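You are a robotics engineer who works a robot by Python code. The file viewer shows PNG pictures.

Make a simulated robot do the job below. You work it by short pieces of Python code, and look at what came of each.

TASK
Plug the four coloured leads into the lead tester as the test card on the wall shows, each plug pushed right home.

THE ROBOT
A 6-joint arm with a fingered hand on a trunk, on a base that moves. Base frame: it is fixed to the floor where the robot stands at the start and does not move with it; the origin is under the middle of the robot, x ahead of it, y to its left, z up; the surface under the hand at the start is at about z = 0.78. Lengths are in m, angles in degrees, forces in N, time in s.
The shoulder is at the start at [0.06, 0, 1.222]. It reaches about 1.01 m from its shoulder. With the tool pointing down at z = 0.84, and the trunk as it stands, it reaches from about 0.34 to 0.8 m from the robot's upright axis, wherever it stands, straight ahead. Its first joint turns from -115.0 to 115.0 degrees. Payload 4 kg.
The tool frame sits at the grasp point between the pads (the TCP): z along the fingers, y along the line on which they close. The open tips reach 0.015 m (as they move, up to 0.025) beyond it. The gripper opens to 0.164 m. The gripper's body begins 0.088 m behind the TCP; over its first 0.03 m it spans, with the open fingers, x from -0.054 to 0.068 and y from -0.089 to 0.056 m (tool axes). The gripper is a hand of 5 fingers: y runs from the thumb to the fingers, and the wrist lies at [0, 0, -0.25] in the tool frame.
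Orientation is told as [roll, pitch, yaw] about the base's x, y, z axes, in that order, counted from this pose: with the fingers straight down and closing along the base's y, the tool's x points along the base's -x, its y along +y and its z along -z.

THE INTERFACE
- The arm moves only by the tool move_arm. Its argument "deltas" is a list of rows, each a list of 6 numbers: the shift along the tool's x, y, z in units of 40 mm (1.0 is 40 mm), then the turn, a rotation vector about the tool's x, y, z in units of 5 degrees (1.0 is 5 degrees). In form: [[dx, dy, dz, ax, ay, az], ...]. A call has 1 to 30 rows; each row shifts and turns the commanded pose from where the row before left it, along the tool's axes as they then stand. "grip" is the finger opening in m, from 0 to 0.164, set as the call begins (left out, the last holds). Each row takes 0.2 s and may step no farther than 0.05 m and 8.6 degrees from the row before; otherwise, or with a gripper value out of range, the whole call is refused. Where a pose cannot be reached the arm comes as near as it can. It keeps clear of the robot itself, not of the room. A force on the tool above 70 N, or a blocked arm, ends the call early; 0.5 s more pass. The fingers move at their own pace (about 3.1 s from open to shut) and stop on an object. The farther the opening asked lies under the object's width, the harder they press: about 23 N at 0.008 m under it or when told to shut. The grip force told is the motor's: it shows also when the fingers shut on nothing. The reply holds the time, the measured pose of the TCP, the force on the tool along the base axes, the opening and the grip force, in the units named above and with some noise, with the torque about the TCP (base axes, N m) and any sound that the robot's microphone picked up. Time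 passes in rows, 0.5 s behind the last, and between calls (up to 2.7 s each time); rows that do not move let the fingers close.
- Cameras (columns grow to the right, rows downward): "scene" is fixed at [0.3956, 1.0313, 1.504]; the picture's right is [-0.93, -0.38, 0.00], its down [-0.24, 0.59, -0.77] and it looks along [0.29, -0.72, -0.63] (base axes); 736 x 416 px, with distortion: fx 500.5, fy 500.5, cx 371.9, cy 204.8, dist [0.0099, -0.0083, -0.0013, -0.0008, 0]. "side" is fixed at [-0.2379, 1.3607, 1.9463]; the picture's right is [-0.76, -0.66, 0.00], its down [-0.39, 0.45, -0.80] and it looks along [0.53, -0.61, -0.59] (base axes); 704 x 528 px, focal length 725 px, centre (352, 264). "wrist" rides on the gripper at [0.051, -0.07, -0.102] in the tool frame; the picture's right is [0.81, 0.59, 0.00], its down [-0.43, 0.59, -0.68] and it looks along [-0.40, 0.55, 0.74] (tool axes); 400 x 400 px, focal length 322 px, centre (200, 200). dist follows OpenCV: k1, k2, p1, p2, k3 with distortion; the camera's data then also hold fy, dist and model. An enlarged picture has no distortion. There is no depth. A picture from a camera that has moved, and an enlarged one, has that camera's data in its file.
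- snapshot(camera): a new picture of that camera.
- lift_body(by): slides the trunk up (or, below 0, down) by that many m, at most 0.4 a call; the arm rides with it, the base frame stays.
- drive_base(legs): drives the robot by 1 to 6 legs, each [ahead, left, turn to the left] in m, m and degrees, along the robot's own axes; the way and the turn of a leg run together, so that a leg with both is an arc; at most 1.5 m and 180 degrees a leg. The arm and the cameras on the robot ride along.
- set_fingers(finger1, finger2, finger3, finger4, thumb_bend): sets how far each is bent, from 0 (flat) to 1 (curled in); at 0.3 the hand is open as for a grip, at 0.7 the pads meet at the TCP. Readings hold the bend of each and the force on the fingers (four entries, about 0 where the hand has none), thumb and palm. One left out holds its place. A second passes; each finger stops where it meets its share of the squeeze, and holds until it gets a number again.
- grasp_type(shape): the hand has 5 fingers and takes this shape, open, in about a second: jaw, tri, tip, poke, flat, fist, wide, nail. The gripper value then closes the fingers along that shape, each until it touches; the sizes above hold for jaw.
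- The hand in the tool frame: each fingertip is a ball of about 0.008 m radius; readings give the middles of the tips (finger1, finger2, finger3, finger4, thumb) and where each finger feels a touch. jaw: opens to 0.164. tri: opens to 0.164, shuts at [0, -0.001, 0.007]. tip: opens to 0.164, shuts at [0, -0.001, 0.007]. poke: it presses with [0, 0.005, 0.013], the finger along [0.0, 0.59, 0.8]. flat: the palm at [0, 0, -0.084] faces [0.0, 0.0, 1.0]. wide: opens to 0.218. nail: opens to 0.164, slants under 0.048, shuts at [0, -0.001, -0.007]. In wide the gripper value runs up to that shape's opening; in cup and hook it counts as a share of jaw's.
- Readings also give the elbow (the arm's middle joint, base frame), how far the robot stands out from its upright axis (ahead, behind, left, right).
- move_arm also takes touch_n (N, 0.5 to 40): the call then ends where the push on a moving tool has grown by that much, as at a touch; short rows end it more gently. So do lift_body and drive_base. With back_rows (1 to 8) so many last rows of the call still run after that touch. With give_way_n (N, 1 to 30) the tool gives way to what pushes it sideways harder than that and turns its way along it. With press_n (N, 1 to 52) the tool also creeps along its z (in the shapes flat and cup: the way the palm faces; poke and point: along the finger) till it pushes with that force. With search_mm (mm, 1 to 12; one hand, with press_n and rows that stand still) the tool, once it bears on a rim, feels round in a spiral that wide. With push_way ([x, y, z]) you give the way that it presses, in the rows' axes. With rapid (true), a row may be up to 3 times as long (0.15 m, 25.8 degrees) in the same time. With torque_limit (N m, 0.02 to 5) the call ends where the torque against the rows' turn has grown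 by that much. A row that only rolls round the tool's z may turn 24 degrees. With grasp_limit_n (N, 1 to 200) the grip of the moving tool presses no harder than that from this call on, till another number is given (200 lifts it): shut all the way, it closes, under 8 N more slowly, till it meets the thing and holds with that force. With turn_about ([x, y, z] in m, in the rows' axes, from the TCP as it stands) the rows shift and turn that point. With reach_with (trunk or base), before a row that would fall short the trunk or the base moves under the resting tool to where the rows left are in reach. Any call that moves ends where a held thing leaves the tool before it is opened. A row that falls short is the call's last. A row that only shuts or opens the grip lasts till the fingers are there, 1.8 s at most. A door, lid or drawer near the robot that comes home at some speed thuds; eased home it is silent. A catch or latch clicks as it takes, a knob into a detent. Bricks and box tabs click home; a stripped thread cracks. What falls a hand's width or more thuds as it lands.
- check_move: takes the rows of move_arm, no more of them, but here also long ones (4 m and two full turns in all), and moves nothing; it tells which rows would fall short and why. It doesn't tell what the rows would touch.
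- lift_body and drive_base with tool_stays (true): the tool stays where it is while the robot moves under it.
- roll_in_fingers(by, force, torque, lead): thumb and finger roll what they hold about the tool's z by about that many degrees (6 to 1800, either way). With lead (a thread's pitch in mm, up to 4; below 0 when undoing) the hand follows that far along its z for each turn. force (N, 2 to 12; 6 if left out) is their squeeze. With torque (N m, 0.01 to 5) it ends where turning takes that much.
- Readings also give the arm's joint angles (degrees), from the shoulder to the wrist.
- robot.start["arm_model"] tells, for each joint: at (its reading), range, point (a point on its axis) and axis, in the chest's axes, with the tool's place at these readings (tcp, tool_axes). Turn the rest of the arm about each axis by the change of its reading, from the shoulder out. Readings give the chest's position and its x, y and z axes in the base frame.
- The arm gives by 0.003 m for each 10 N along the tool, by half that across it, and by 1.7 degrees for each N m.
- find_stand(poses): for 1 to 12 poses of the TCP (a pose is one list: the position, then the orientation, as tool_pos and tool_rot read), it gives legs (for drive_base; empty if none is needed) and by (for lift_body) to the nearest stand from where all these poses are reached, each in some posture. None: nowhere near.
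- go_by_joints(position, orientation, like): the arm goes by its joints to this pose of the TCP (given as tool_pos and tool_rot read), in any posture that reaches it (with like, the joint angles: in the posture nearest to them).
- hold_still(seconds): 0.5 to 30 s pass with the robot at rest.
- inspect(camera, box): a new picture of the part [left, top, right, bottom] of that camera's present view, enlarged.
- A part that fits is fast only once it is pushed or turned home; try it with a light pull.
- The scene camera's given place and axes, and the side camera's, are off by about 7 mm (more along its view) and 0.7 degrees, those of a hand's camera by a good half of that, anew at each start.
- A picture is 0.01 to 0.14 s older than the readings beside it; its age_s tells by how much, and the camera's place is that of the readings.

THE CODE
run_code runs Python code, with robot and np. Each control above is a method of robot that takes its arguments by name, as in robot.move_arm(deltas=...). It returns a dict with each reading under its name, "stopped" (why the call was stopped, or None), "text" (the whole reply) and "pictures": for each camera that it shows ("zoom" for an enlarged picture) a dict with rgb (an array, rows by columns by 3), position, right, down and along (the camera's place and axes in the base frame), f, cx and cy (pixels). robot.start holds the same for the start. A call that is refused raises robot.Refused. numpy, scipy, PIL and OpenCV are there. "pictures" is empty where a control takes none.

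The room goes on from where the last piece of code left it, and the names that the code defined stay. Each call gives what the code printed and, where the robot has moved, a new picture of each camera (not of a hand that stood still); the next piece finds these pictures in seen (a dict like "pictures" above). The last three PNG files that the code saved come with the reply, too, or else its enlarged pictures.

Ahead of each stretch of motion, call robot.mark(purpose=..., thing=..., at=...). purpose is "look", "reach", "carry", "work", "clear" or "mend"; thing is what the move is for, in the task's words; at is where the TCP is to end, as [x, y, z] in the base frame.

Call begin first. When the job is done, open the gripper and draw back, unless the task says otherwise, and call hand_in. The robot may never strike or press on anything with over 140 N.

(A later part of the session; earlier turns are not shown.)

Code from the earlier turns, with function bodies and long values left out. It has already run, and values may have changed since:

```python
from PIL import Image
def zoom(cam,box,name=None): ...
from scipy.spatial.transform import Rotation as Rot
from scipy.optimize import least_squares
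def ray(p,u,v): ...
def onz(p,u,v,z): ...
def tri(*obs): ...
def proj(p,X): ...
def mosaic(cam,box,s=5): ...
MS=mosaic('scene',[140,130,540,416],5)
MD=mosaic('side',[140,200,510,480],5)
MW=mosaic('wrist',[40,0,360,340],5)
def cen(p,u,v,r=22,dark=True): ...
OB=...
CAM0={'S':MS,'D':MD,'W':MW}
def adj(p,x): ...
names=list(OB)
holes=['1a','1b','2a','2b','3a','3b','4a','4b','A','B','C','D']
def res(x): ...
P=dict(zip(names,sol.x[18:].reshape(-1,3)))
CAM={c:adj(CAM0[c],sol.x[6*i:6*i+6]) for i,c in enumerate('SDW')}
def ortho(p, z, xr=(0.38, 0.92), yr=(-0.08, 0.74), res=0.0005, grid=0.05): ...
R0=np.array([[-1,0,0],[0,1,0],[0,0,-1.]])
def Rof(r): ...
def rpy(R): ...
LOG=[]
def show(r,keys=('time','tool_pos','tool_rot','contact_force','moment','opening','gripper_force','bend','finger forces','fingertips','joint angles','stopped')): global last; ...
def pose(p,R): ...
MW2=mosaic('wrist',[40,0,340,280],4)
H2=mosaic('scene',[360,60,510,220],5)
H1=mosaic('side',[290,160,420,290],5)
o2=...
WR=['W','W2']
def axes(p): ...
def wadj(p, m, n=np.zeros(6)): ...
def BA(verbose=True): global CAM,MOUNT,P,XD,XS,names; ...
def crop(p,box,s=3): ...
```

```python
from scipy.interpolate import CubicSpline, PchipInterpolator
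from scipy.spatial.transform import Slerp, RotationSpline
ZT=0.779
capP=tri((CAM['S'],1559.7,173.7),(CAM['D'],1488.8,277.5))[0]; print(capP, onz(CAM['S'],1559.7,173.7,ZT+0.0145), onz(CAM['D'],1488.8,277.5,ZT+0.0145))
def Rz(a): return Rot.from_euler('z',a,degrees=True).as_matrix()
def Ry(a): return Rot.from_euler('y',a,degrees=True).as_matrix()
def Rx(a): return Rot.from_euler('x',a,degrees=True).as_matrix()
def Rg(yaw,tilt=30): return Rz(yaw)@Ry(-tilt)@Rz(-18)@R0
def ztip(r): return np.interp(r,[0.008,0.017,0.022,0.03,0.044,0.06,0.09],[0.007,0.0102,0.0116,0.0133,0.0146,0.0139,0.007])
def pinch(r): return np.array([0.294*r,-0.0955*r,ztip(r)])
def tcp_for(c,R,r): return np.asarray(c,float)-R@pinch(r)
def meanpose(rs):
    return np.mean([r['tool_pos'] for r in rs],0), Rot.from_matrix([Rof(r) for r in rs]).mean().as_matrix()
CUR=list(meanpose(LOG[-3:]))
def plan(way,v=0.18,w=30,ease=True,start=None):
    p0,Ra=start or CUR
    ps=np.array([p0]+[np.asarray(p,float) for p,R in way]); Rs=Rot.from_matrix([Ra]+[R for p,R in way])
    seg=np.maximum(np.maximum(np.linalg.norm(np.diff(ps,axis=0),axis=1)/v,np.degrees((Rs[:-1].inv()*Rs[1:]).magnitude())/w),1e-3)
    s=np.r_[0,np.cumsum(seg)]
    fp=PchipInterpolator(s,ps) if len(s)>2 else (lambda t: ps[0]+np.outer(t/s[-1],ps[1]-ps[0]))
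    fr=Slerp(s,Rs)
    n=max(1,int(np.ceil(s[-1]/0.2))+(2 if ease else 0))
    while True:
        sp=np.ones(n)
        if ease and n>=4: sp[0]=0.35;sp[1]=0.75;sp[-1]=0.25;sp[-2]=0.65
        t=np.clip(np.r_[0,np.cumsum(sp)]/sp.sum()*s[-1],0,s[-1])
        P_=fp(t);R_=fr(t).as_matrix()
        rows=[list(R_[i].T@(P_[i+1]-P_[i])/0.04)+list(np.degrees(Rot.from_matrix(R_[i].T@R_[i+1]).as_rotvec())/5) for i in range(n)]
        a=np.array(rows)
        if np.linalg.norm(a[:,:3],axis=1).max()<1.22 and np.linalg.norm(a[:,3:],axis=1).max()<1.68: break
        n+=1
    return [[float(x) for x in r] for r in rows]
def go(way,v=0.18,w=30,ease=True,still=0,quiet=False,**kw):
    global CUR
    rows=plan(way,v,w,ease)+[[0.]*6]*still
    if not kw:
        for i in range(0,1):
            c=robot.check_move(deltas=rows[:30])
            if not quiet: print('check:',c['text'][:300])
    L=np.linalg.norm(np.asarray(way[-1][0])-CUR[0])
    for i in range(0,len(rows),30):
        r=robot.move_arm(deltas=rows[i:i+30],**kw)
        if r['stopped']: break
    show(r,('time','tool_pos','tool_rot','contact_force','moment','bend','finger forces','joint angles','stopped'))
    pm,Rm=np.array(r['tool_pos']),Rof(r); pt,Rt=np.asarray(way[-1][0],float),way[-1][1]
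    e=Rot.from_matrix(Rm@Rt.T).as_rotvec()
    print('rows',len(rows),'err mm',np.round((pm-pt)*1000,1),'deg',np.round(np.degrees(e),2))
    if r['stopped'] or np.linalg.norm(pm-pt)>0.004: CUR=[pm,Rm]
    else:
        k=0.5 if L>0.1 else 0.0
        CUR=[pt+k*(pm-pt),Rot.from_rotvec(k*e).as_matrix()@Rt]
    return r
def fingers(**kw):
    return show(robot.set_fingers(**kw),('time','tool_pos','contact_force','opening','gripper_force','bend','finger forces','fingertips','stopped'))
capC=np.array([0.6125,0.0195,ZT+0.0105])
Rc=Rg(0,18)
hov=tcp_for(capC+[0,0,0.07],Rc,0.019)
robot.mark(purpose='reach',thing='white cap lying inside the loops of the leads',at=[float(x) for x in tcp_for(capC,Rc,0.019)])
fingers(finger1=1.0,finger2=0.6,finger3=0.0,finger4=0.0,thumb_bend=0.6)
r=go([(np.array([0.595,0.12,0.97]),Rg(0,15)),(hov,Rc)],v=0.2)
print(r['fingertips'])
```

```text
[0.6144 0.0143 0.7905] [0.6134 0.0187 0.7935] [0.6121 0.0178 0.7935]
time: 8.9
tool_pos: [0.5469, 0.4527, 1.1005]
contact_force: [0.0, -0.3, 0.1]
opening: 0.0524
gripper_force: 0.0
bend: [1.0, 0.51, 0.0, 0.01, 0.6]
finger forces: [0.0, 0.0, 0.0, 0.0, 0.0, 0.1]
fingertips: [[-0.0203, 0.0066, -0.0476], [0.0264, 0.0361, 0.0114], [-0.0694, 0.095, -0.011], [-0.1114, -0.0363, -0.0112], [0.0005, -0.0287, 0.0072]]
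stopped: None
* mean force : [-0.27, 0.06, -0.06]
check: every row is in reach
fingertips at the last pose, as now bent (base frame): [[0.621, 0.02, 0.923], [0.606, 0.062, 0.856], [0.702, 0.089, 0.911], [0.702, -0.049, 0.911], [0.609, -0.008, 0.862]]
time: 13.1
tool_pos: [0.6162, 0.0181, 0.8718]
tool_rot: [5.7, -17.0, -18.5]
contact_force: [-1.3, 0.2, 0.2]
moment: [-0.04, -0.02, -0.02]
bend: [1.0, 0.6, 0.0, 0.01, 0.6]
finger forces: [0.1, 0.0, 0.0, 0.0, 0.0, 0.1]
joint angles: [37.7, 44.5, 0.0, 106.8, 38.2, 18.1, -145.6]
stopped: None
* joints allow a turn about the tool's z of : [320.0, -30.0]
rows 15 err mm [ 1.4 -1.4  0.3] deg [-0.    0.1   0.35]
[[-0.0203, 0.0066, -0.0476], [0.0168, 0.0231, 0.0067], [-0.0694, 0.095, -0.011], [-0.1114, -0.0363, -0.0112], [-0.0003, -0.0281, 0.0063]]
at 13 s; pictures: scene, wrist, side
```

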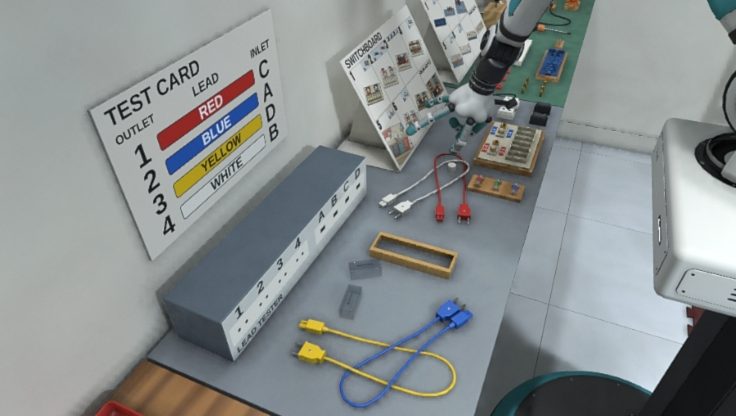

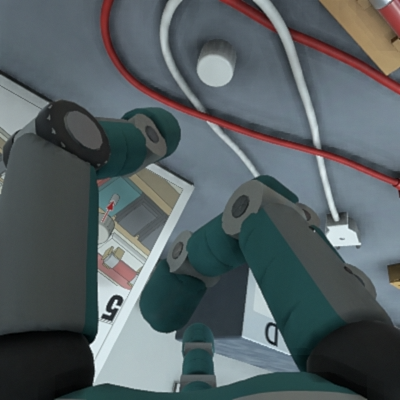

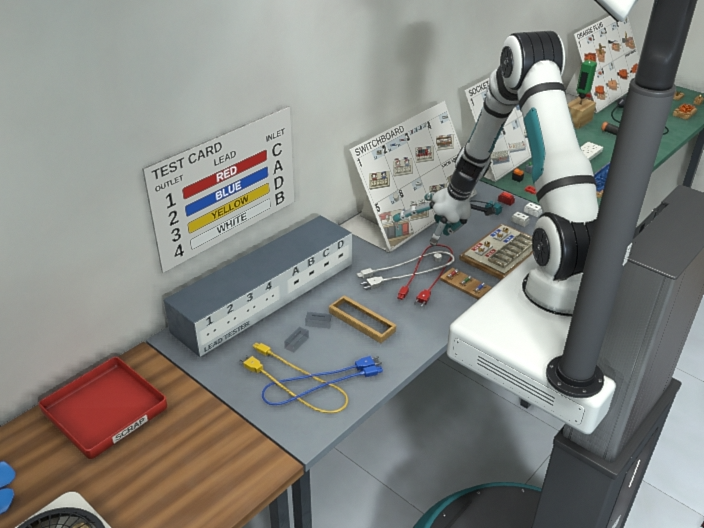

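```python
def ztip(r): return 0.0068
AM=robot.start['arm_model']
JI=[0,1,3,4,5,6]
def fk(q):
    p=np.array(AM['tcp']);R=np.array(AM['tool_axes']).T
    for i in JI[::-1]:
        a=np.array(AM['axis'][i]);a=a/np.linalg.norm(a);o=np.array(AM['point'][i])
        M=Rot.from_rotvec(a*np.radians(q[i]-AM['at'][i])).as_matrix()
        p=o+M@(p-o);R=M@R
    return p,R
def ik(p,R,chest,q0):
    q0=np.array(q0,float)
    def f(x):
        q=q0.copy();q[JI]=x;a,B=fk(q)
        return np.r_[(a+chest-p)*10,Rot.from_matrix(B@R.T).as_rotvec()]
    s=least_squares(f,q0[JI]);q=q0.copy();q[JI]=s.x
    return q,np.abs(s.fun).max()
print(fk(last['joint angles'])[0]+last['chest position'],last['tool_pos'],last['chest position'])
targets={'cap':([0.612,0.02,0.79],0,18),'cap2':([0.635,-0.09,0.79],0,18),'Wp':([0.665,0.198,0.788],64,30),'Wc':([0.71,0.195,0.788],64,30),
'Rp':([0.545,0.16,0.788],101,30),'Rc':([0.59,0.19,0.788],107,30),'Yp':([0.67,0.623,0.788],0,30),'Yc':([0.70,0.575,0.788],6,30),
'Bp':([0.507,0.467,0.788],-117,30),'Bc':([0.476,0.465,0.788],-117,30),'1':([0.765,0.647,0.833],-3,30),'4':([0.755,0.47,0.833],-3,30),'D':([0.755,0.23,0.833],-3,30),'hi':([0.65,0.4,1.0],-3,30)}
for ch in ([0.08,0.33,1.222],[0.08,0.33,1.05],[0.08,0.33,0.95]):
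    print(ch)
    for k,(c,y,t) in targets.items():
        R=Rg(y,t);az=-np.degrees(np.arctan2(c[1]-ch[1],c[0]-ch[0]))
        q,e=ik(tcp_for(c,R,0.02),R,np.array(ch),[az,30,0,110,0,45,-72-y*0-y*(-1)*0])
        print('  ',k,np.round(q[JI]),round(e,3))
def wz(box):
    return wadj(zoom('wrist',box),MOUNT)
wc=wz([165,15,265,115]); Image.fromarray(wc['rgb']).resize((800,800),Image.BICUBIC).save('a.png')
```

```text
[0.6171 0.0202 0.8733] [0.6162, 0.0181, 0.8718] [0.0823, 0.3282, 1.2222]
[0.08, 0.33, 1.222]
   cap [  38.   55.  102.   52.   14. -160.] 0.0
   cap2 [  45.   63.   82.   31.   25. -144.] 0.0
   Wp [  27.   60.   95.   53.   38. -210.] 0.0
   Wc [  25.   64.   86.   49.   41. -202.] 0.0
   Rp [  34.   59.   98.   28.   49. -230.] 0.0
   Rc [  28.   62.   91.   26.   53. -228.] 0.0
   Yp [ -36.   58.  101.   78.  -17. -117.] 0.0
   Yc [ -28.   58.  102.   55.  -13. -107.] 0.0
   Bp [-30.  57. 103. -21.  48.  94.] 0.0
   Bc [-32.  56. 108. -21.  45.  96.] 0.0
   1 [-33.  61.  83. -57.  20.  15.] 0.0
   4 [ -17.   53.  102.   74.  -10. -129.] 0.0
   D [ 11.  52. 104. -34.  -7. -45.] 0.0
   hi [-11.  18. 130. -66.   8.   6.] 0.0
[0.08, 0.33, 1.05]
   cap [  38.   32.  109.   25.   26. -131.] 0.0
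   cap2 [  45.   43.   89.   21.   36. -133.] 0.0
   Wp [  27.   38.  104.   42.   48. -195.] 0.0
   Wc [  25.   43.   94.   40.   50. -190.] 0.0
   Rp [  34.   36.  106.   24.   62. -223.] 0.0
   Rc [  28.   40.   99.   23.   65. -221.] 0.0
   Yp [-36.  35. 109. -58.  20.  16.] 0.0
   Yc [-28.  34. 110. -56.  13.   3.] 0.0
   Bp [-30.  34. 111. -18.  62.  88.] 0.0
   Bc [-32.  31. 117. -17.  60.  89.] 0.0
   1 [-33.  42.  88. -36.  30.  -8.] 0.0
   4 [-17.  31. 107. -36.  17. -20.] 0.0
   D [ 11.  30. 110.  19.  12. -97.] 0.0
   hi [-11.  -1. 123. -14.  30. -47.] 0.0
[0.08, 0.33, 0.95]
   cap [  38.   22.  108.   18.   37. -123.] 0.0
   cap2 [  45.   35.   88.   17.   46. -128.] 0.0
   Wp [  27.   27.  103.   37.   56. -186.] 0.0
   Wc [  25.   33.   94.   36.   58. -182.] 0.0
   Rp [  34.   26.  106.   22.   72. -218.] 0.0
   Rc [  28.   30.   99.   22.   74. -217.] 0.0
   Yp [-36.  24. 109. -39.  28.  -5.] 0.0
   Yc [-28.  23. 110. -30.  22. -24.] 0.0
   Bp [-30.  22. 111. -16.  73.  84.] 0.0
   Bc [-32.  19. 116. -16.  72.  86.] 0.0
   1 [-33.  34.  86. -28.  39. -18.] 0.0
   4 [-17.  21. 105. -22.  27. -35.] 0.0
   D [ 11.  20. 107.   9.  24. -87.] 0.0
   hi [-11.  -7. 113. -10.  44. -52.] 0.0
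at 13 s; pictures: a.png
```

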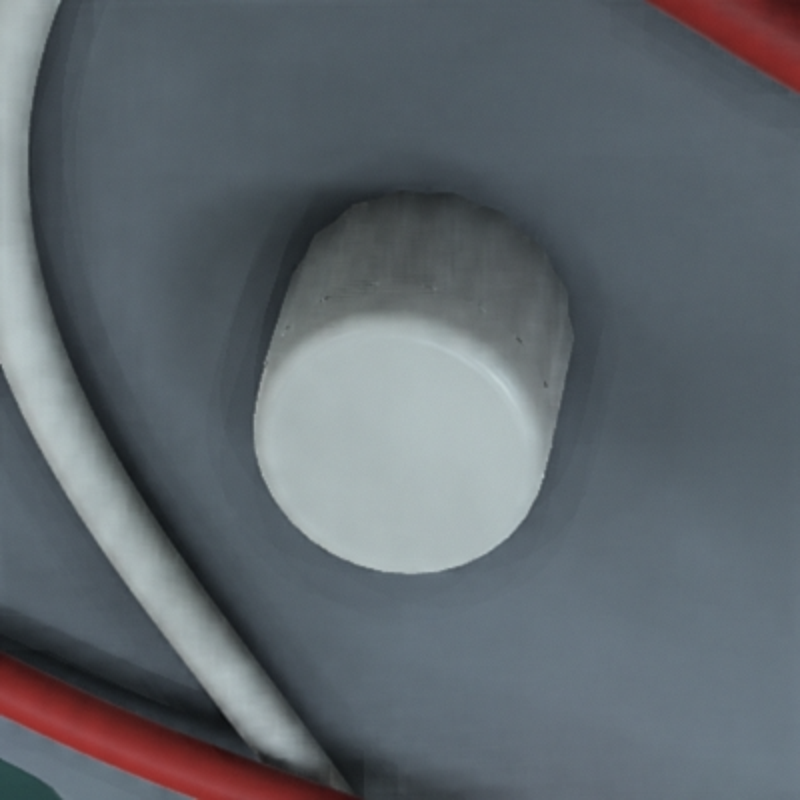

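```python
for z in (0.792,0.7935,0.795): print(onz(wc,402/2,447/2,z), onz(CAM['S'],1559.7,173.7,z))
print(tri((wc,201,223.5),(CAM['S'],1559.7,173.7),(CAM['D'],1488.8,277.5)))
def fx(p):
    return adj(p,XS if abs(p['position'][0]-0.3956)<1e-3 else XD)
sS=fx(seen['scene']); sD=fx(seen['side'])
print('platform front-left low corner',tri((sS,655,294),(sD,449,357)), 'top',tri((sS,657,240),(sD,451,327)))
```

```text
[0.6167 0.0133 0.792 ] [0.6139 0.0165 0.792 ]
[0.6157 0.0129 0.7935] [0.6134 0.0187 0.7935]
[0.6147 0.0124 0.795 ] [0.613  0.0208 0.795 ]
(array([0.6154, 0.0136, 0.7905]), [0.0019, 0.0011, 0.0009])
platform front-left low corner (array([0.2411, 0.534 , 1.0318]), [0.0007, 0.0007]) top (array([0.2566, 0.5115, 1.0877]), [0.007, 0.007])
at 13 s; pictures: none, as the robot has not moved
```

```python
MW3=mosaic('wrist',[100,0,400,360],4)
Image.fromarray(MW3['rgb']).save('a.png')
print(MW3['position'],MW3['along'], np.array(last['tool_pos'])+Rof(last)@np.array([0.051,-0.07,-0.102]))
for p,r in ((MW,robot.start),(MW2,LOG[1]),(MW3,last)):
    print(Rof(r).T@(p['position']-r['tool_pos']), Rof(r).T@p['along'],Rof(r).T@p['right'])
crop(MS,[1240,150,1760,330],3).save('b.png'); crop(MD,[1200,200,1720,420],3).save('c.png')
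```

```text
[ 0.5161 -0.0339  0.9472] [ 0.7448  0.4032 -0.5317] [ 0.5184 -0.0333  0.9473]
[ 0.0511 -0.0725 -0.1033] [-0.3972  0.5481  0.736 ] [ 0.8091  0.5877 -0.0011]
[ 0.0515 -0.0706 -0.1011] [-0.3955  0.5498  0.7356] [ 0.8107  0.5855 -0.0018]
[ 0.053  -0.0712 -0.1026] [-0.3976  0.5483  0.7357] [0.8098 0.5867 0.0004]
at 13 s; pictures: a.png, b.png, c.png
```

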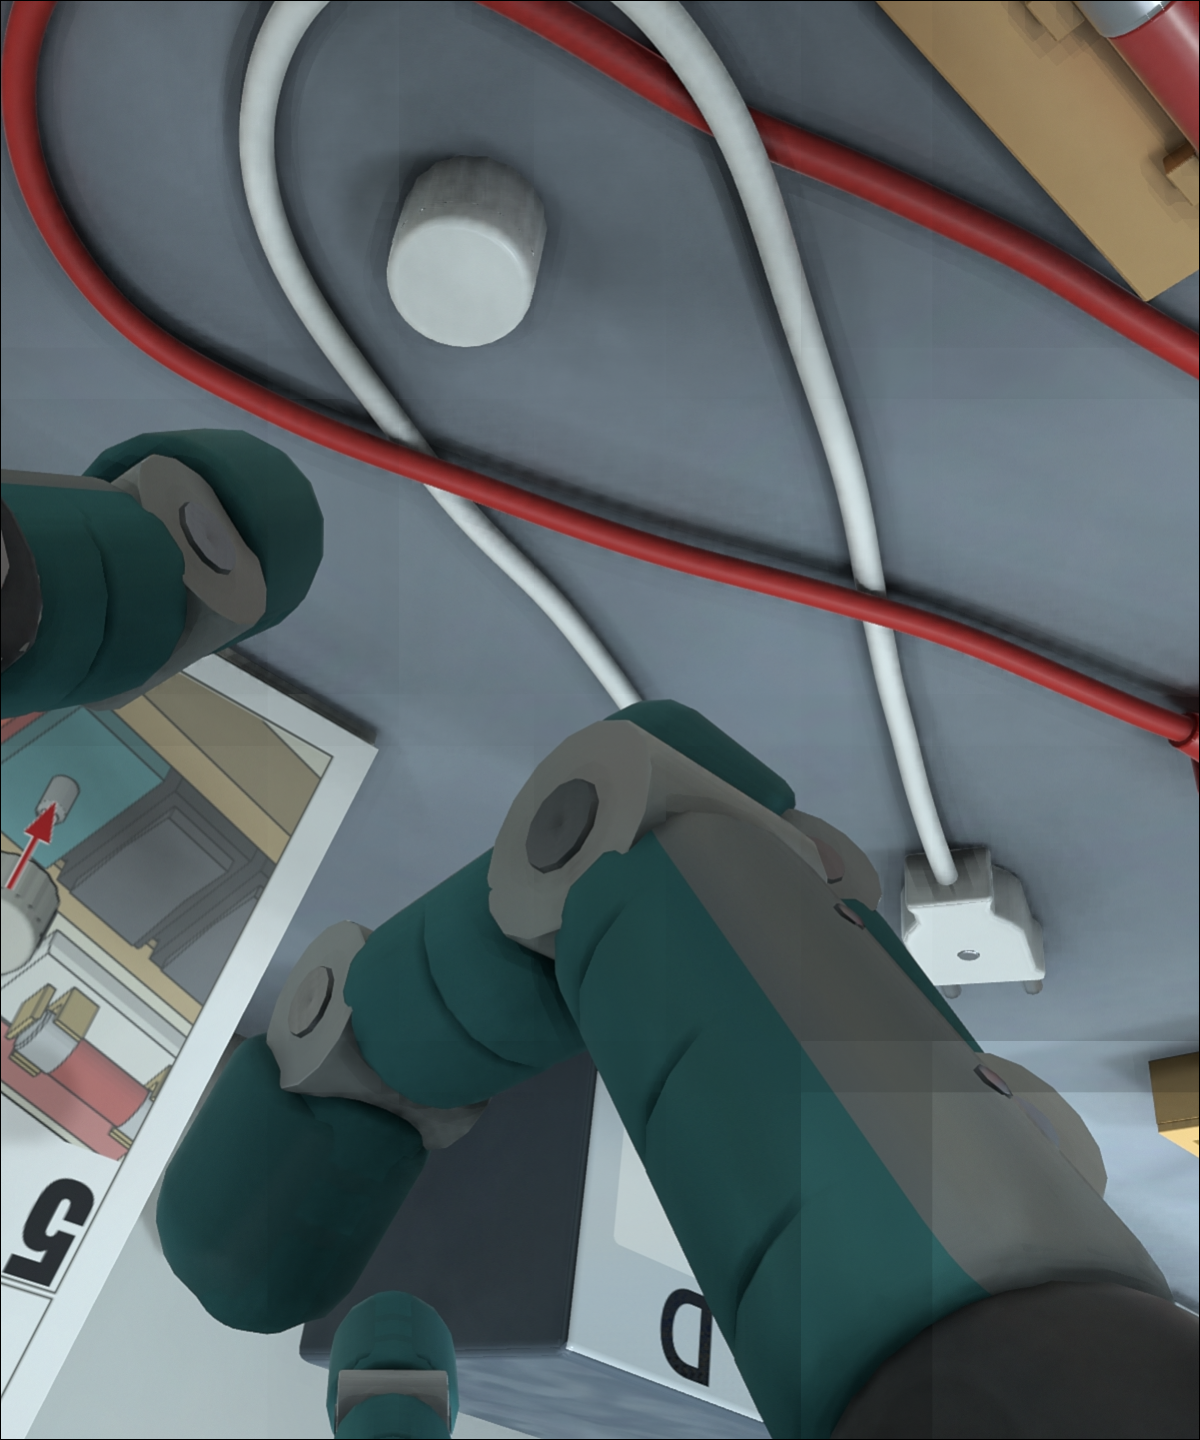

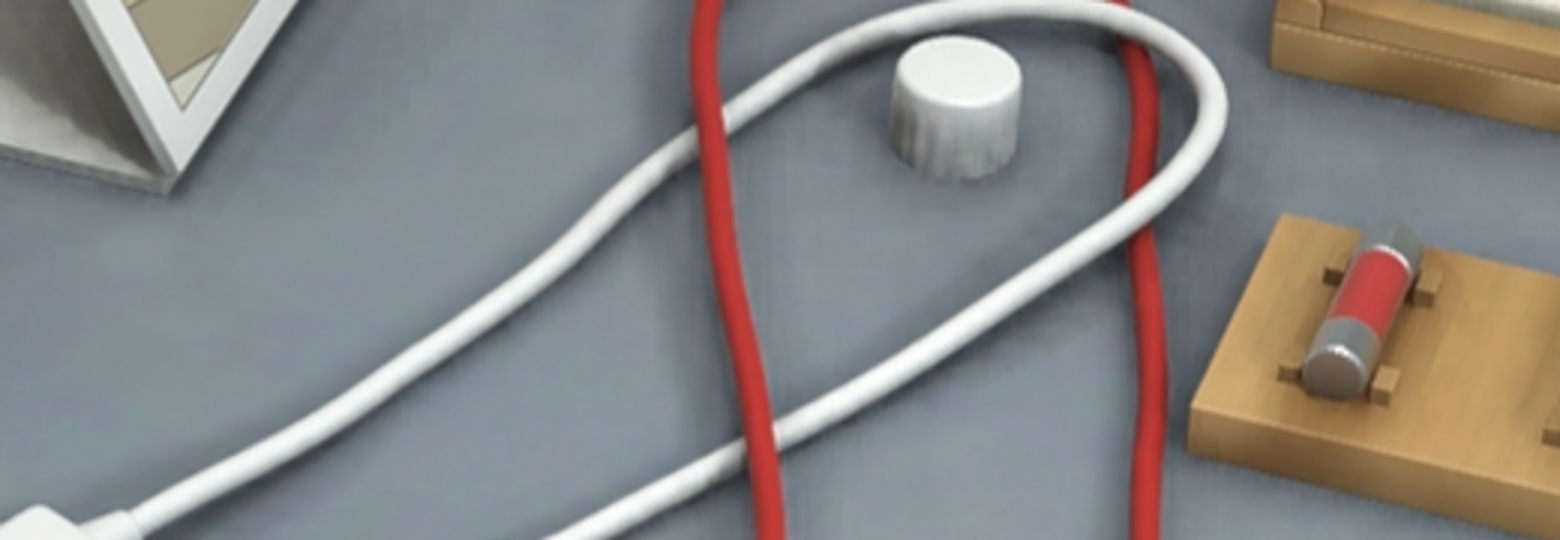

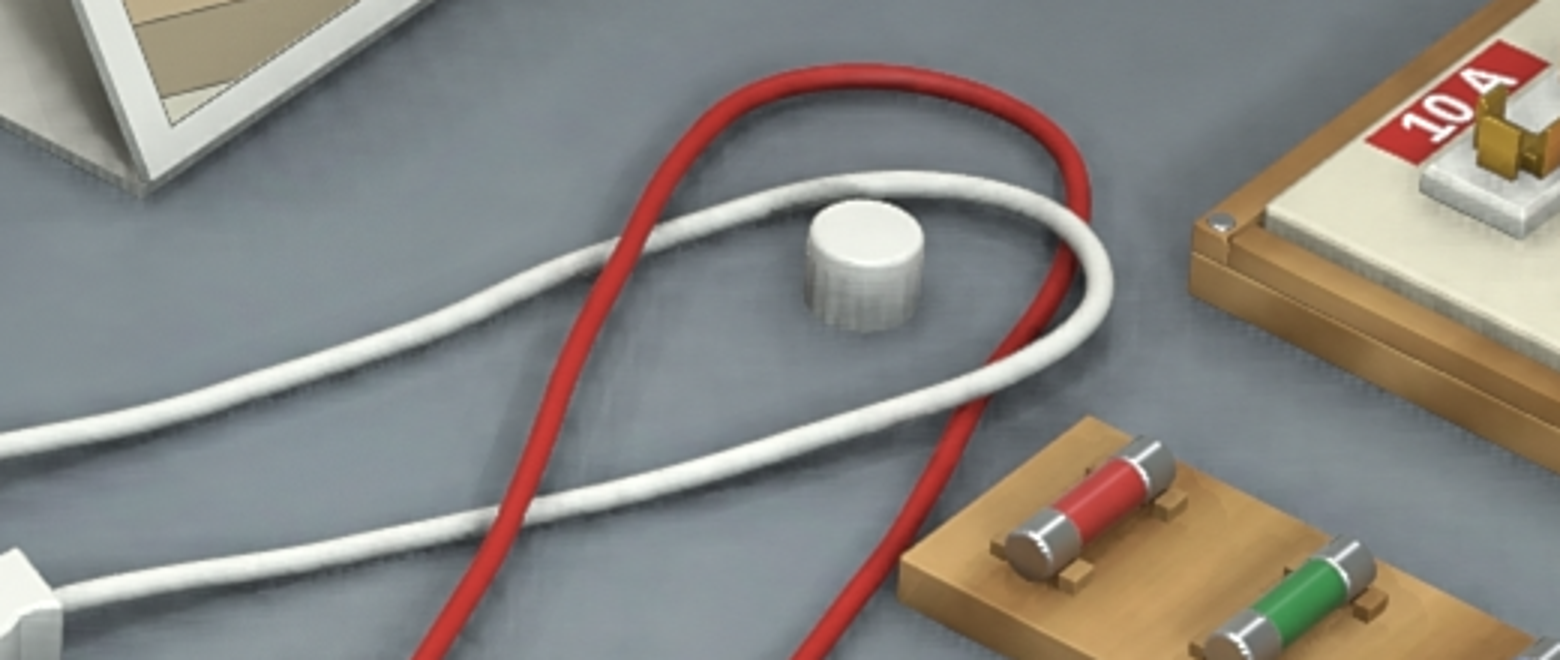

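```python
CAM0['W3']=MW3; WR.append('W3')
OB['caps']={'S':(1559.7,173.7),'D':(1488.8,277.5),'W3':(461,283.5)}
OB['fb']={'S':(1636.7,285.7),'D':(1500,386),'W':(374,135),'W3':(1146,301)}
OB['Ws']['W3']=(968.5,955)
OB['sgs']={'S':(1301,185.7),'D':(1257.3,242),'W3':(333,758)}
OB['tr']['W3']=(568,1349)
BA()
print(last['tool_pos'],CUR[0])
```

```text
11.935272148428066
[[ 3.9238 -1.1475  0.5383  0.1885 -0.5201  0.4125]
 [-1.4549  3.2165 -0.6364 -0.1019  0.6047  0.0215]
 [-0.3319 -0.8633 -4.5161 -0.0783  0.2789 -0.3586]
 [ 0.1561  0.1098 -0.2282 -0.0102  0.0288  0.0315]
 [ 0.311  -0.3396  0.4829  0.0157 -0.0869 -0.0328]
 [-0.5467  0.1745 -0.2364 -0.0027  0.0417  0.055 ]]
1a [0.796  0.653  0.8337] 0.2
1b [0.7949 0.634  0.8337] 0.1
2a [0.7927 0.5951 0.8338] 0.1
2b [0.7917 0.5761 0.8338] 0.1
3a [0.7896 0.5371 0.8338] 0.1
3b [0.7886 0.5182 0.8338] 0.1
4a [0.7864 0.4793 0.8338] 0.1
4b [0.7854 0.4603 0.8338] 0.1
A [0.7813 0.3838 0.8338] 0.0
B [0.7784 0.3319 0.8338] 0.1
C [0.7756 0.2799 0.8338] 0.1
D [0.7728 0.228  0.8338] 0.1
Ys [0.6876 0.6212 0.7936] 0.4
Bs [0.4991 0.4497 0.7941] 0.2
Ws [0.6727 0.2103 0.7933] 0.3
Rs [0.5416 0.1743 0.7934] 0.3
f1 [0.6858 0.3125 0.7987] 0.9
f2 [0.5198 0.3141 0.7989] 0.9
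f3 [0.5203 0.3707 0.7989] 0.6
f4 [0.6863 0.3694 0.7987] 0.5
t_f3 [0.5199 0.3719 0.7808] 0.6
t_f2 [0.5194 0.3138 0.78  ] 2.1
t_f4 [0.6851 0.3711 0.7808] 1.0
t_br [0.7719 0.1863 0.7813] 1.8
t_bl [0.7989 0.6811 0.7815] 1.4
tl [0.7989 0.6809 0.8842] 1.3
tr [0.7714 0.1863 0.8841] 0.8
fb [0.5579 0.0811 0.7881] 1.1
caps [0.6148 0.012  0.7926] 0.4
sgs [0.7317 0.0657 0.7898] 0.8
[0.6162, 0.0181, 0.8718] [0.6155 0.0188 0.8717]
at 13 s; pictures: none, as the robot has not moved
```

```python
ZT=0.7808
Image.fromarray(ortho(CAM['W3'],0.7865,(0.56,0.68),(-0.06,0.08),0.0002,0.01)).save('a.png')
```

```text
at 13 s; pictures: a.png
```

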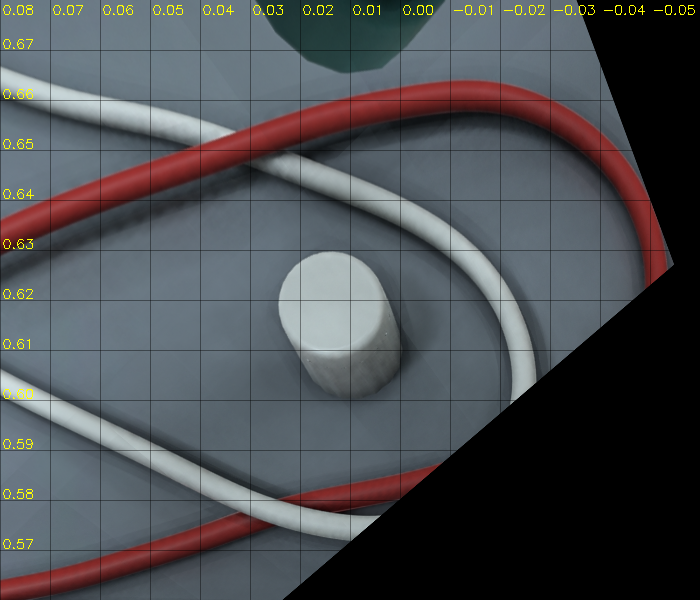

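```python
def bend_for(r): return float(0.3+(0.09-r)/0.082*0.4)
def tips(r):
    return np.array(r['tool_pos'])+np.array(r['fingertips'])@Rof(r).T
capC=np.array([0.6148,0.0125,ZT+0.009])
robot.mark(purpose='reach',thing='white cap lying inside the loops of the leads',at=[float(x) for x in tcp_for(capC,Rc,0.021)])
r=show(robot.lift_body(by=-0.23,tool_stays=True),('time','tool_pos','tool_rot','joint angles','chest position','stopped'))
r=fingers(finger2=0.628,thumb_bend=0.628)
CUR=list(meanpose(LOG[-2:])); print(CUR[0])
r=go([(tcp_for(capC+[0,0,0.018],Rc,0.021),Rc)],v=0.1)
print(tips(r))
```

```text
time: 17.0
tool_pos: [0.616, 0.0192, 0.8736]
tool_rot: [5.7, -17.0, -18.5]
joint angles: [37.7, 19.0, 0.0, 106.4, 16.8, 41.6, -121.6]
chest position: [0.081, 0.3279, 0.9924]
stopped: None
time: 17.8
tool_pos: [0.6156, 0.0187, 0.8716]
contact_force: [-1.1, 0.2, -0.7]
opening: 0.0499
gripper_force: 0.1
bend: [1.0, 0.62, 0.0, 0.01, 0.62]
finger forces: [0.1, 0.1, 0.0, 0.0, 0.0, 0.0]
fingertips: [[-0.0203, 0.0066, -0.0476], [0.0137, 0.0205, 0.0069], [-0.0694, 0.095, -0.011], [-0.1114, -0.0363, -0.0112], [0.0, -0.0238, 0.0075]]
stopped: None
* mean force : [0.22, 0.29, -0.28]
[0.6158 0.019  0.8726]
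check: every row is in reach
fingertips at the last pose, as now bent (base frame): [[0.624, 0.013, 0.866], [0.614, 0.036, 0.806], [0.706, 0.081, 0.855], [0.705, -0.057, 0.855], [0.614, -0.011, 0.806]]
time: 19.2
tool_pos: [0.6184, 0.0133, 0.816]
tool_rot: [5.8, -16.9, -19.0]
contact_force: [0.1, -0.4, 0.0]
moment: [0.0, 0.01, 0.01]
bend: [1.0, 0.62, 0.0, 0.01, 0.62]
finger forces: [0.0, 0.0, 0.0, 0.0, 0.0, 0.0]
joint angles: [38.0, 24.9, 0.0, 107.2, 19.2, 35.3, -124.6]
stopped: None
* joints allow a turn about the tool's z of : [290.0, -40.0]
rows 5 err mm [-0.5  0.8 -0.3] deg [ 0.12  0.16 -0.12]
[[ 0.6241  0.0132  0.8679]
 [ 0.6142  0.0371  0.8074]
 [ 0.7059  0.0819  0.8558]
 [ 0.705  -0.0559  0.8555]
 [ 0.6136 -0.0093  0.8066]]
at 19 s; pictures: scene, wrist, side
```

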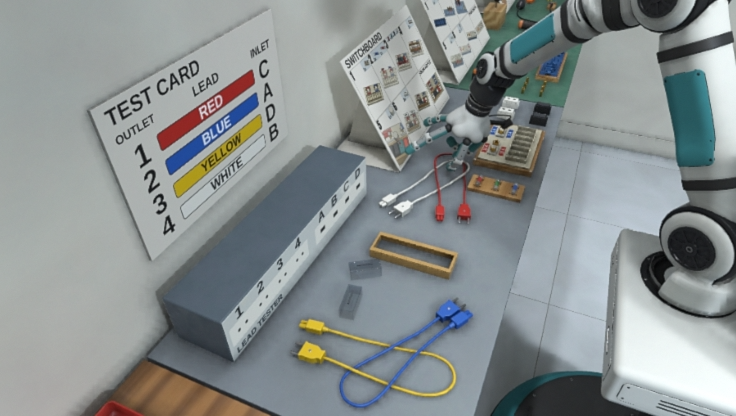

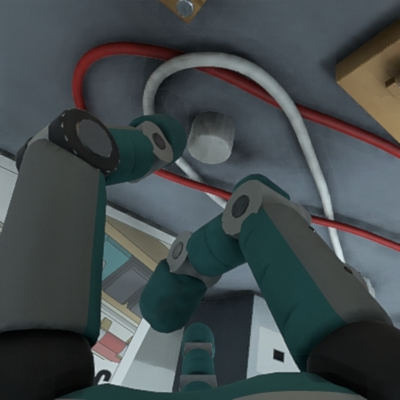

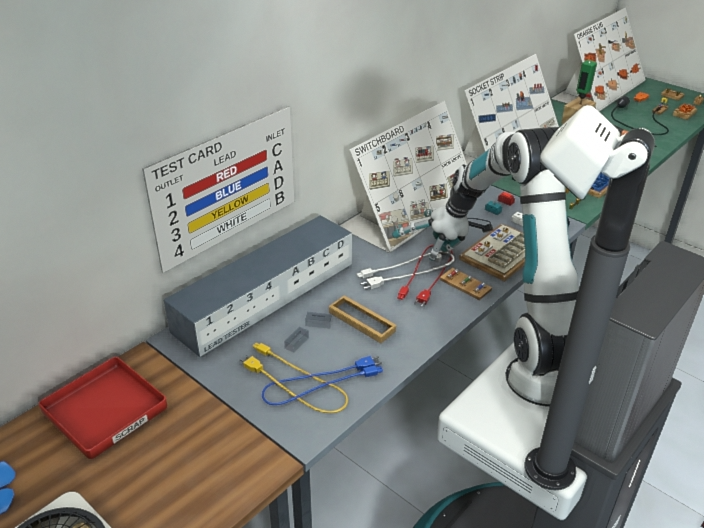

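```python
wc=wz([160,90,260,190]); Image.fromarray(wc['rgb']).resize((800,800),Image.BICUBIC).save('a.png')
print(2*proj(wc,P['caps']), wc['position'], np.array(last['tool_pos'])+Rof(last)@np.array([0.0515,-0.071,-0.102]))
print(2*proj(wc,tips(last)[4]))
```

```text
[423.8365 459.386 ] [ 0.5165 -0.0419  0.8924] [ 0.5195 -0.0383  0.8913]
[ 63.3564 442.4013]
at 19 s; pictures: a.png
```

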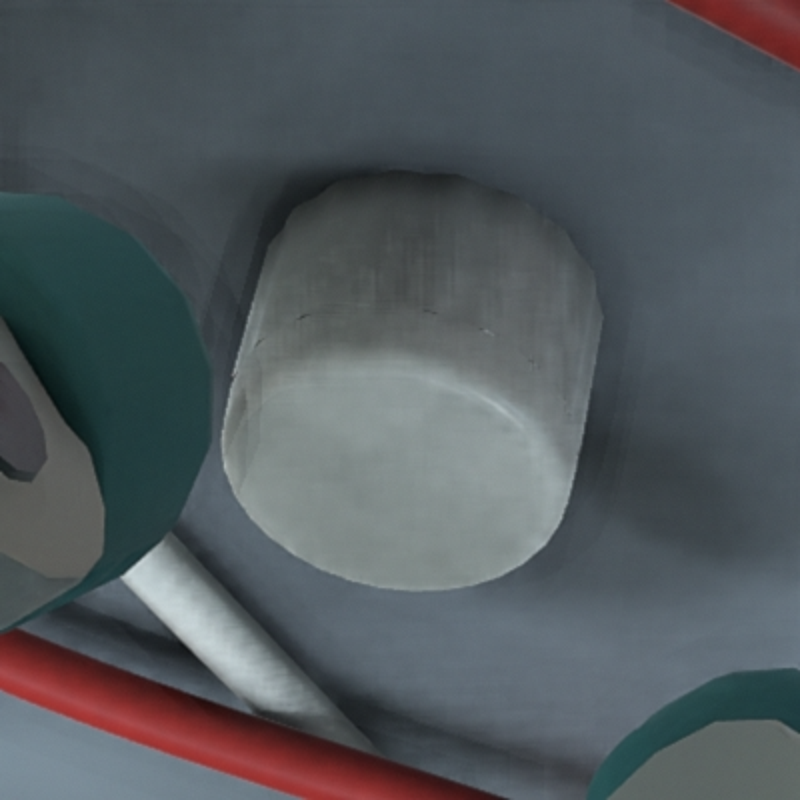

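```python
r=go([(tcp_for(capC,Rc,0.021),Rc)],v=0.025,ease=False,touch_n=3,grasp_limit_n=10)
print(tips(r)[[1,4]])
r=fingers(finger2=0.72,thumb_bend=0.72)
print(r['text'])
```

```text
time: 20.9
tool_pos: [0.6184, 0.0153, 0.7989]
tool_rot: [5.7, -16.9, -19.0]
contact_force: [0.2, 0.8, 1.1]
moment: [-0.02, 0.02, 0.0]
bend: [1.0, 0.62, 0.0, 0.01, 0.62]
finger forces: [0.1, 0.1, 0.0, 0.0, 1.3, 0.1]
joint angles: [38.0, 26.5, 0.0, 107.6, 20.2, 33.3, -125.7]
stopped: stopped in row 4: the force on the tool changed by as much as was asked; the commanded pose now lies on the row's line, as far along as the tool got
* touch : [None, None, None, None, [0.0047, -0.026, 0.0166]]
* joints allow a turn about the tool's z of : [300.0, -40.0]
* stopped in row 4 : the force on the tool changed by as much as was asked; the commanded pose now lies on the row's line, as far along as the tool got
rows 4 err mm [-0.5  2.8  0.6] deg [ 0.03  0.19 -0.15]
[[ 0.6123  0.0378  0.7905]
 [ 0.6136 -0.0073  0.7895]]
time: 22.2
tool_pos: [0.6185, 0.0152, 0.7986]
contact_force: [-1.0, -0.3, 0.9]
opening: 0.048
gripper_force: 1.5
bend: [1.0, 0.66, 0.0, 0.01, 0.65]
finger forces: [0.1, 1.1, 0.0, 0.1, 1.6, 0.1]
fingertips: [[-0.0203, 0.0066, -0.0476], [0.0094, 0.013, 0.0069], [-0.0694, 0.095, -0.011], [-0.1114, -0.0363, -0.0112], [-0.0003, -0.0192, 0.0074]]
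stopped: None
* mean force : [0.22, -0.04, 0.42]
* touch : [None, [0.0071, 0.0082, 0.0073], None, None, [0.0017, -0.0154, 0.0093]]
time: 22.2
tool_pos: [0.6185, 0.0152, 0.7986]
tool_rot: [5.8, -16.9, -19.0]
contact_force: [-1.0, -0.3, 0.9]
mean force: [0.22, -0.04, 0.42]
moment: [0.0, 0.02, 0.0]
opening: 0.048
gripper_force: 1.5
shape: fingers
bend: [1.0, 0.66, 0.0, 0.01, 0.65]
finger forces: [0.1, 1.1, 0.0, 0.1, 1.6, 0.1]
fingertips: [[-0.0203, 0.0066, -0.0476], [0.0094, 0.013, 0.0069], [-0.0694, 0.095, -0.011], [-0.1114, -0.0363, -0.0112], [-0.0003, -0.0192, 0.0074]]
touch: [-, [0.0071, 0.0082, 0.0073], -, -, [0.0017, -0.0154, 0.0093]]
joint angles: [38.0, 26.5, 0.0, 107.6, 20.2, 33.3, -125.8]
elbow: [0.2906, 0.2117, 1.2922]
trunk travel left (down, up): [-0.521, 0.469]
robot x, y, heading: [0.0812, 0.3289, -0.2]
stands out: [0.64, 0.328, 0.308, 0.396]
chest position: [0.0811, 0.3278, 0.9924]
chest axes: [[1.0, -0.0032, -0.0011], [0.0032, 1.0, 0.0003], [0.0011, -0.0003, 1.0]]
at 22 s; pictures: scene, wrist, side
```

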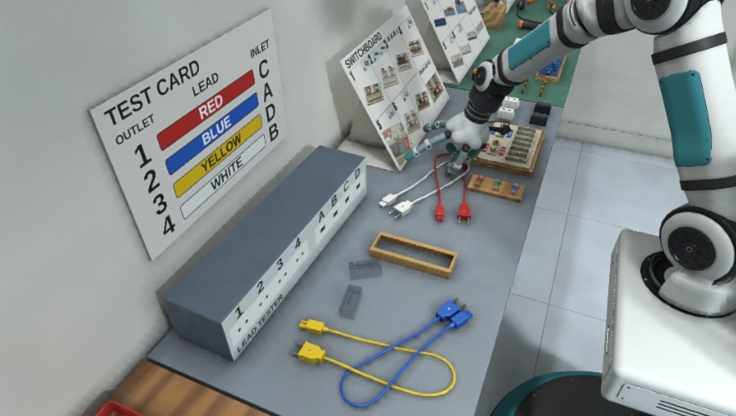

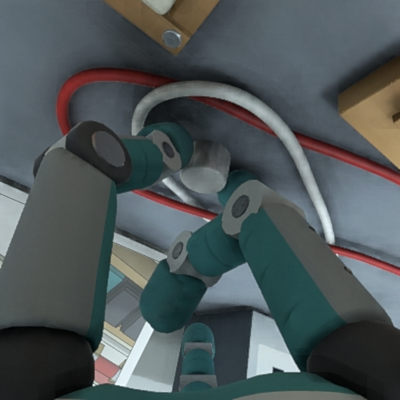

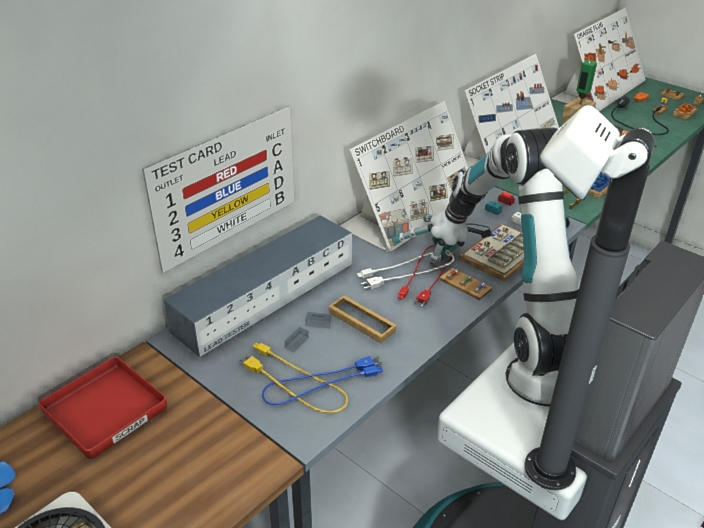

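```python
capTCP=CUR[0].copy(); Rc=CUR[1].copy()
d=np.array([0.005,-0.108,0])
robot.mark(purpose='carry',thing='white cap, out of the loops of the leads',at=[float(x) for x in capTCP+d])
r=go([(capTCP+[0,0,0.022],Rc),(capTCP+d*0.5+[0,0,0.04],Rc),(capTCP+d+[0,0,0.02],Rc),(capTCP+d+[0,0,0.005],Rc)],v=0.08)
print(r['fingertips'])
```

```text
check: every row is in reach
fingertips at the last pose, as now bent (base frame): [[0.629, -0.095, 0.854], [0.622, -0.08, 0.795], [0.711, -0.027, 0.843], [0.71, -0.165, 0.843], [0.62, -0.114, 0.795]]
time: 24.9
tool_pos: [0.6225, -0.0945, 0.8029]
tool_rot: [5.8, -16.8, -19.0]
contact_force: [-0.4, 0.4, 0.4]
moment: [-0.01, 0.03, -0.02]
bend: [1.0, 0.64, 0.0, 0.01, 0.65]
finger forces: [0.1, 1.3, 0.1, 0.0, 1.4, 0.1]
joint angles: [46.0, 36.2, 0.0, 90.8, 19.4, 42.1, -131.3]
stopped: None
* touch : [None, [0.0077, 0.0065, 0.0105], None, None, [0.0014, -0.0118, 0.0076]]
* joints allow a turn about the tool's z of : [300.0, -40.0]
rows 12 err mm [-0.9 -1.8 -1. ] deg [0.12 0.06 0.03]
[[-0.0203, 0.0066, -0.0476], [0.0116, 0.0134, 0.0094], [-0.0694, 0.095, -0.011], [-0.1114, -0.0363, -0.0112], [-0.0003, -0.0192, 0.0074]]
at 25 s; pictures: scene, wrist, side
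```

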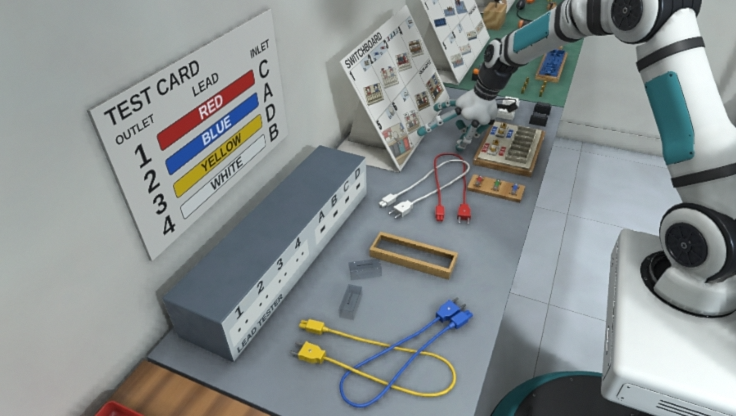

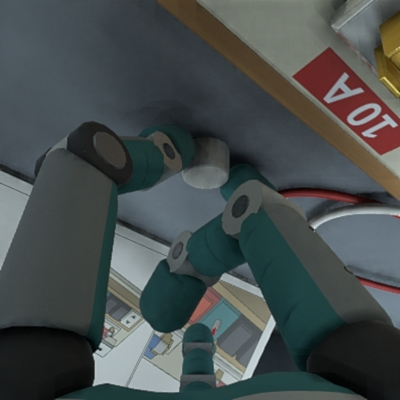

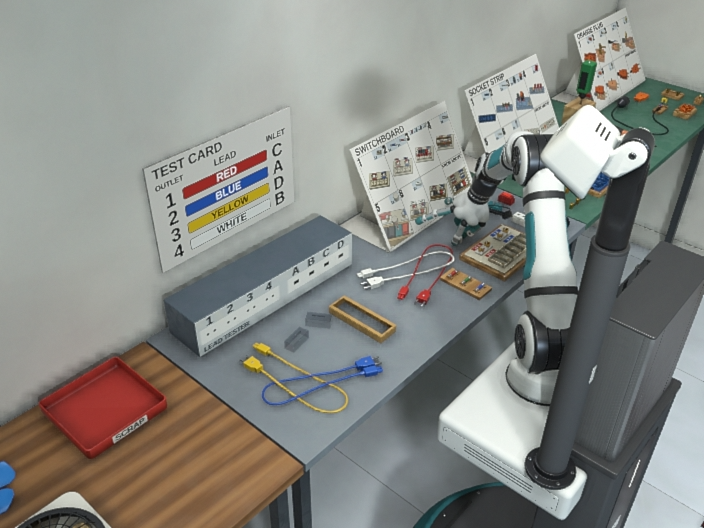

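```python
r=go([(CUR[0]+[0,0,-0.0055],Rc)],v=0.015,ease=False,touch_n=2)
capTCP2=np.array(r['tool_pos'])
robot.mark(purpose='clear',thing='white cap',at=[float(x) for x in capTCP2+[0,0,0.06]])
r=fingers(finger2=0.6,thumb_bend=0.6)
r=go([(CUR[0]+[0,0.005,0.06],Rc)],v=0.12)
```

```text
time: 26.0
tool_pos: [0.6235, -0.0957, 0.8001]
tool_rot: [5.8, -16.9, -19.0]
contact_force: [-0.5, -0.1, 1.0]
moment: [-0.01, 0.01, 0.03]
bend: [1.0, 0.65, 0.0, 0.01, 0.65]
finger forces: [0.1, 2.2, 0.1, 0.0, 2.1, 0.1]
joint angles: [45.9, 36.4, 0.0, 90.8, 19.4, 41.8, -131.3]
stopped: stopped in row 2: the force on the tool changed by as much as was asked; the commanded pose now lies on the row's line, as far along as the tool got
* touch : [None, [0.0088, 0.0079, 0.0108], None, None, [0.0021, -0.0127, 0.008]]
* joints allow a turn about the tool's z of : [300.0, -40.0]
* stopped in row 2 : the force on the tool changed by as much as was asked; the commanded pose now lies on the row's line, as far along as the tool got
rows 2 err mm [ 0.6 -2.1  2.2] deg [ 0.09 -0.03  0.03]
time: 27.2
tool_pos: [0.6242, -0.0954, 0.8008]
contact_force: [-0.9, -0.4, 1.2]
opening: 0.0523
gripper_force: 0.7
bend: [1.0, 0.61, 0.0, 0.01, 0.59]
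finger forces: [0.0, 1.9, 0.0, 0.0, 0.1, 0.1]
fingertips: [[-0.0203, 0.0066, -0.0476], [0.0147, 0.0183, 0.0091], [-0.0694, 0.095, -0.011], [-0.1114, -0.0363, -0.0112], [0.0002, -0.0287, 0.0058]]
stopped: None
* mean force : [0.11, -0.58, 0.65]
* touch : [None, [0.0187, 0.0158, 0.0181], None, None, None]
check: every row is in reach
fingertips at the last pose, as now bent (base frame): [[0.629, -0.09, 0.913], [0.618, -0.068, 0.85], [0.711, -0.022, 0.901], [0.71, -0.16, 0.901], [0.617, -0.118, 0.853]]
time: 28.8
tool_pos: [0.6234, -0.0905, 0.861]
tool_rot: [5.8, -16.9, -19.0]
contact_force: [0.4, -1.1, -0.2]
moment: [-0.01, 0.0, 0.02]
bend: [1.0, 0.58, 0.0, 0.01, 0.59]
finger forces: [0.0, 0.0, 0.0, 0.1, 0.0, 0.0]
joint angles: [45.7, 31.1, 0.0, 89.7, 17.3, 47.8, -128.2]
stopped: None
* joints allow a turn about the tool's z of : [300.0, -40.0]
rows 5 err mm [-0.1  0.2  0.9] deg [ 0.09 -0.03  0.03]
at 29 s; pictures: scene, wrist, side
```

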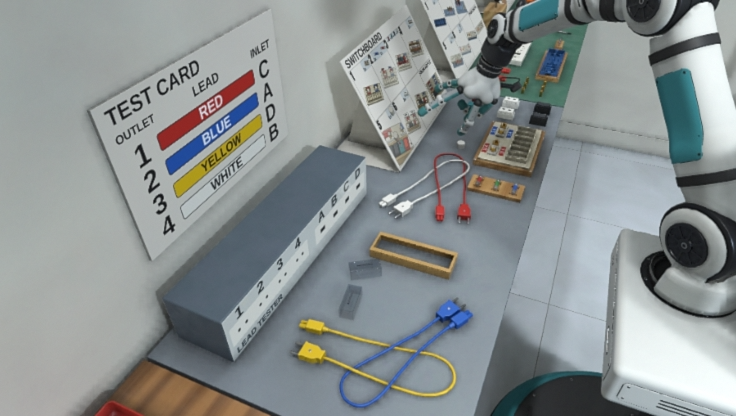

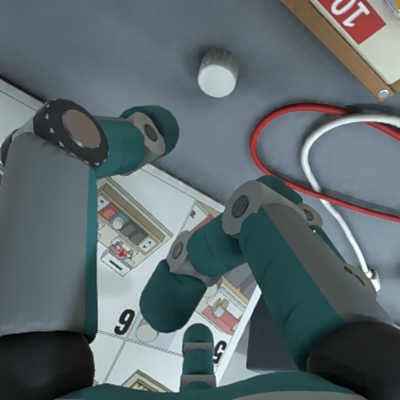

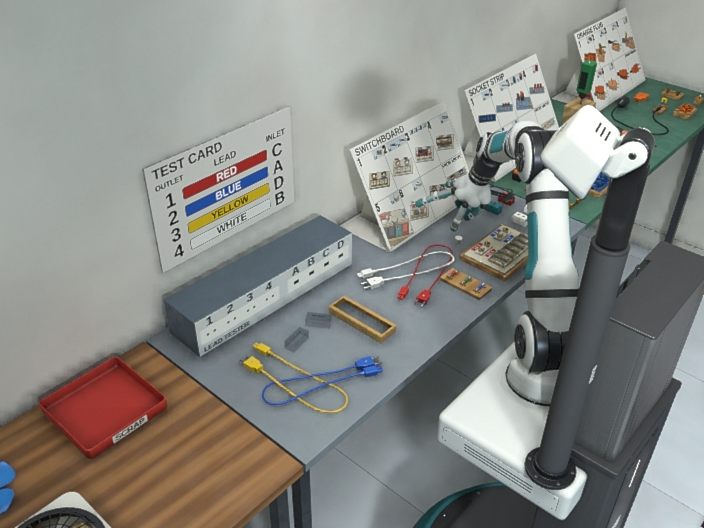

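```python
Image.fromarray(ortho(CAM['W'],0.7928,(0.64,0.73),(0.16,0.25),0.0001,0.01)).save('a.png')
Image.fromarray(ortho(CAM['W'],0.7928,(0.515,0.605),(0.135,0.225),0.0001,0.01)).save('b.png')
ims=[crop(MS,[1460,350,1680,490],4),crop(MD,[1270,410,1490,550],4)]
o=Image.new('RGB',(880,1120));o.paste(ims[0],(0,0));o.paste(ims[1],(0,560));o.save('c.png')
```

```text
at 29 s; pictures: a.png, b.png, c.png
```

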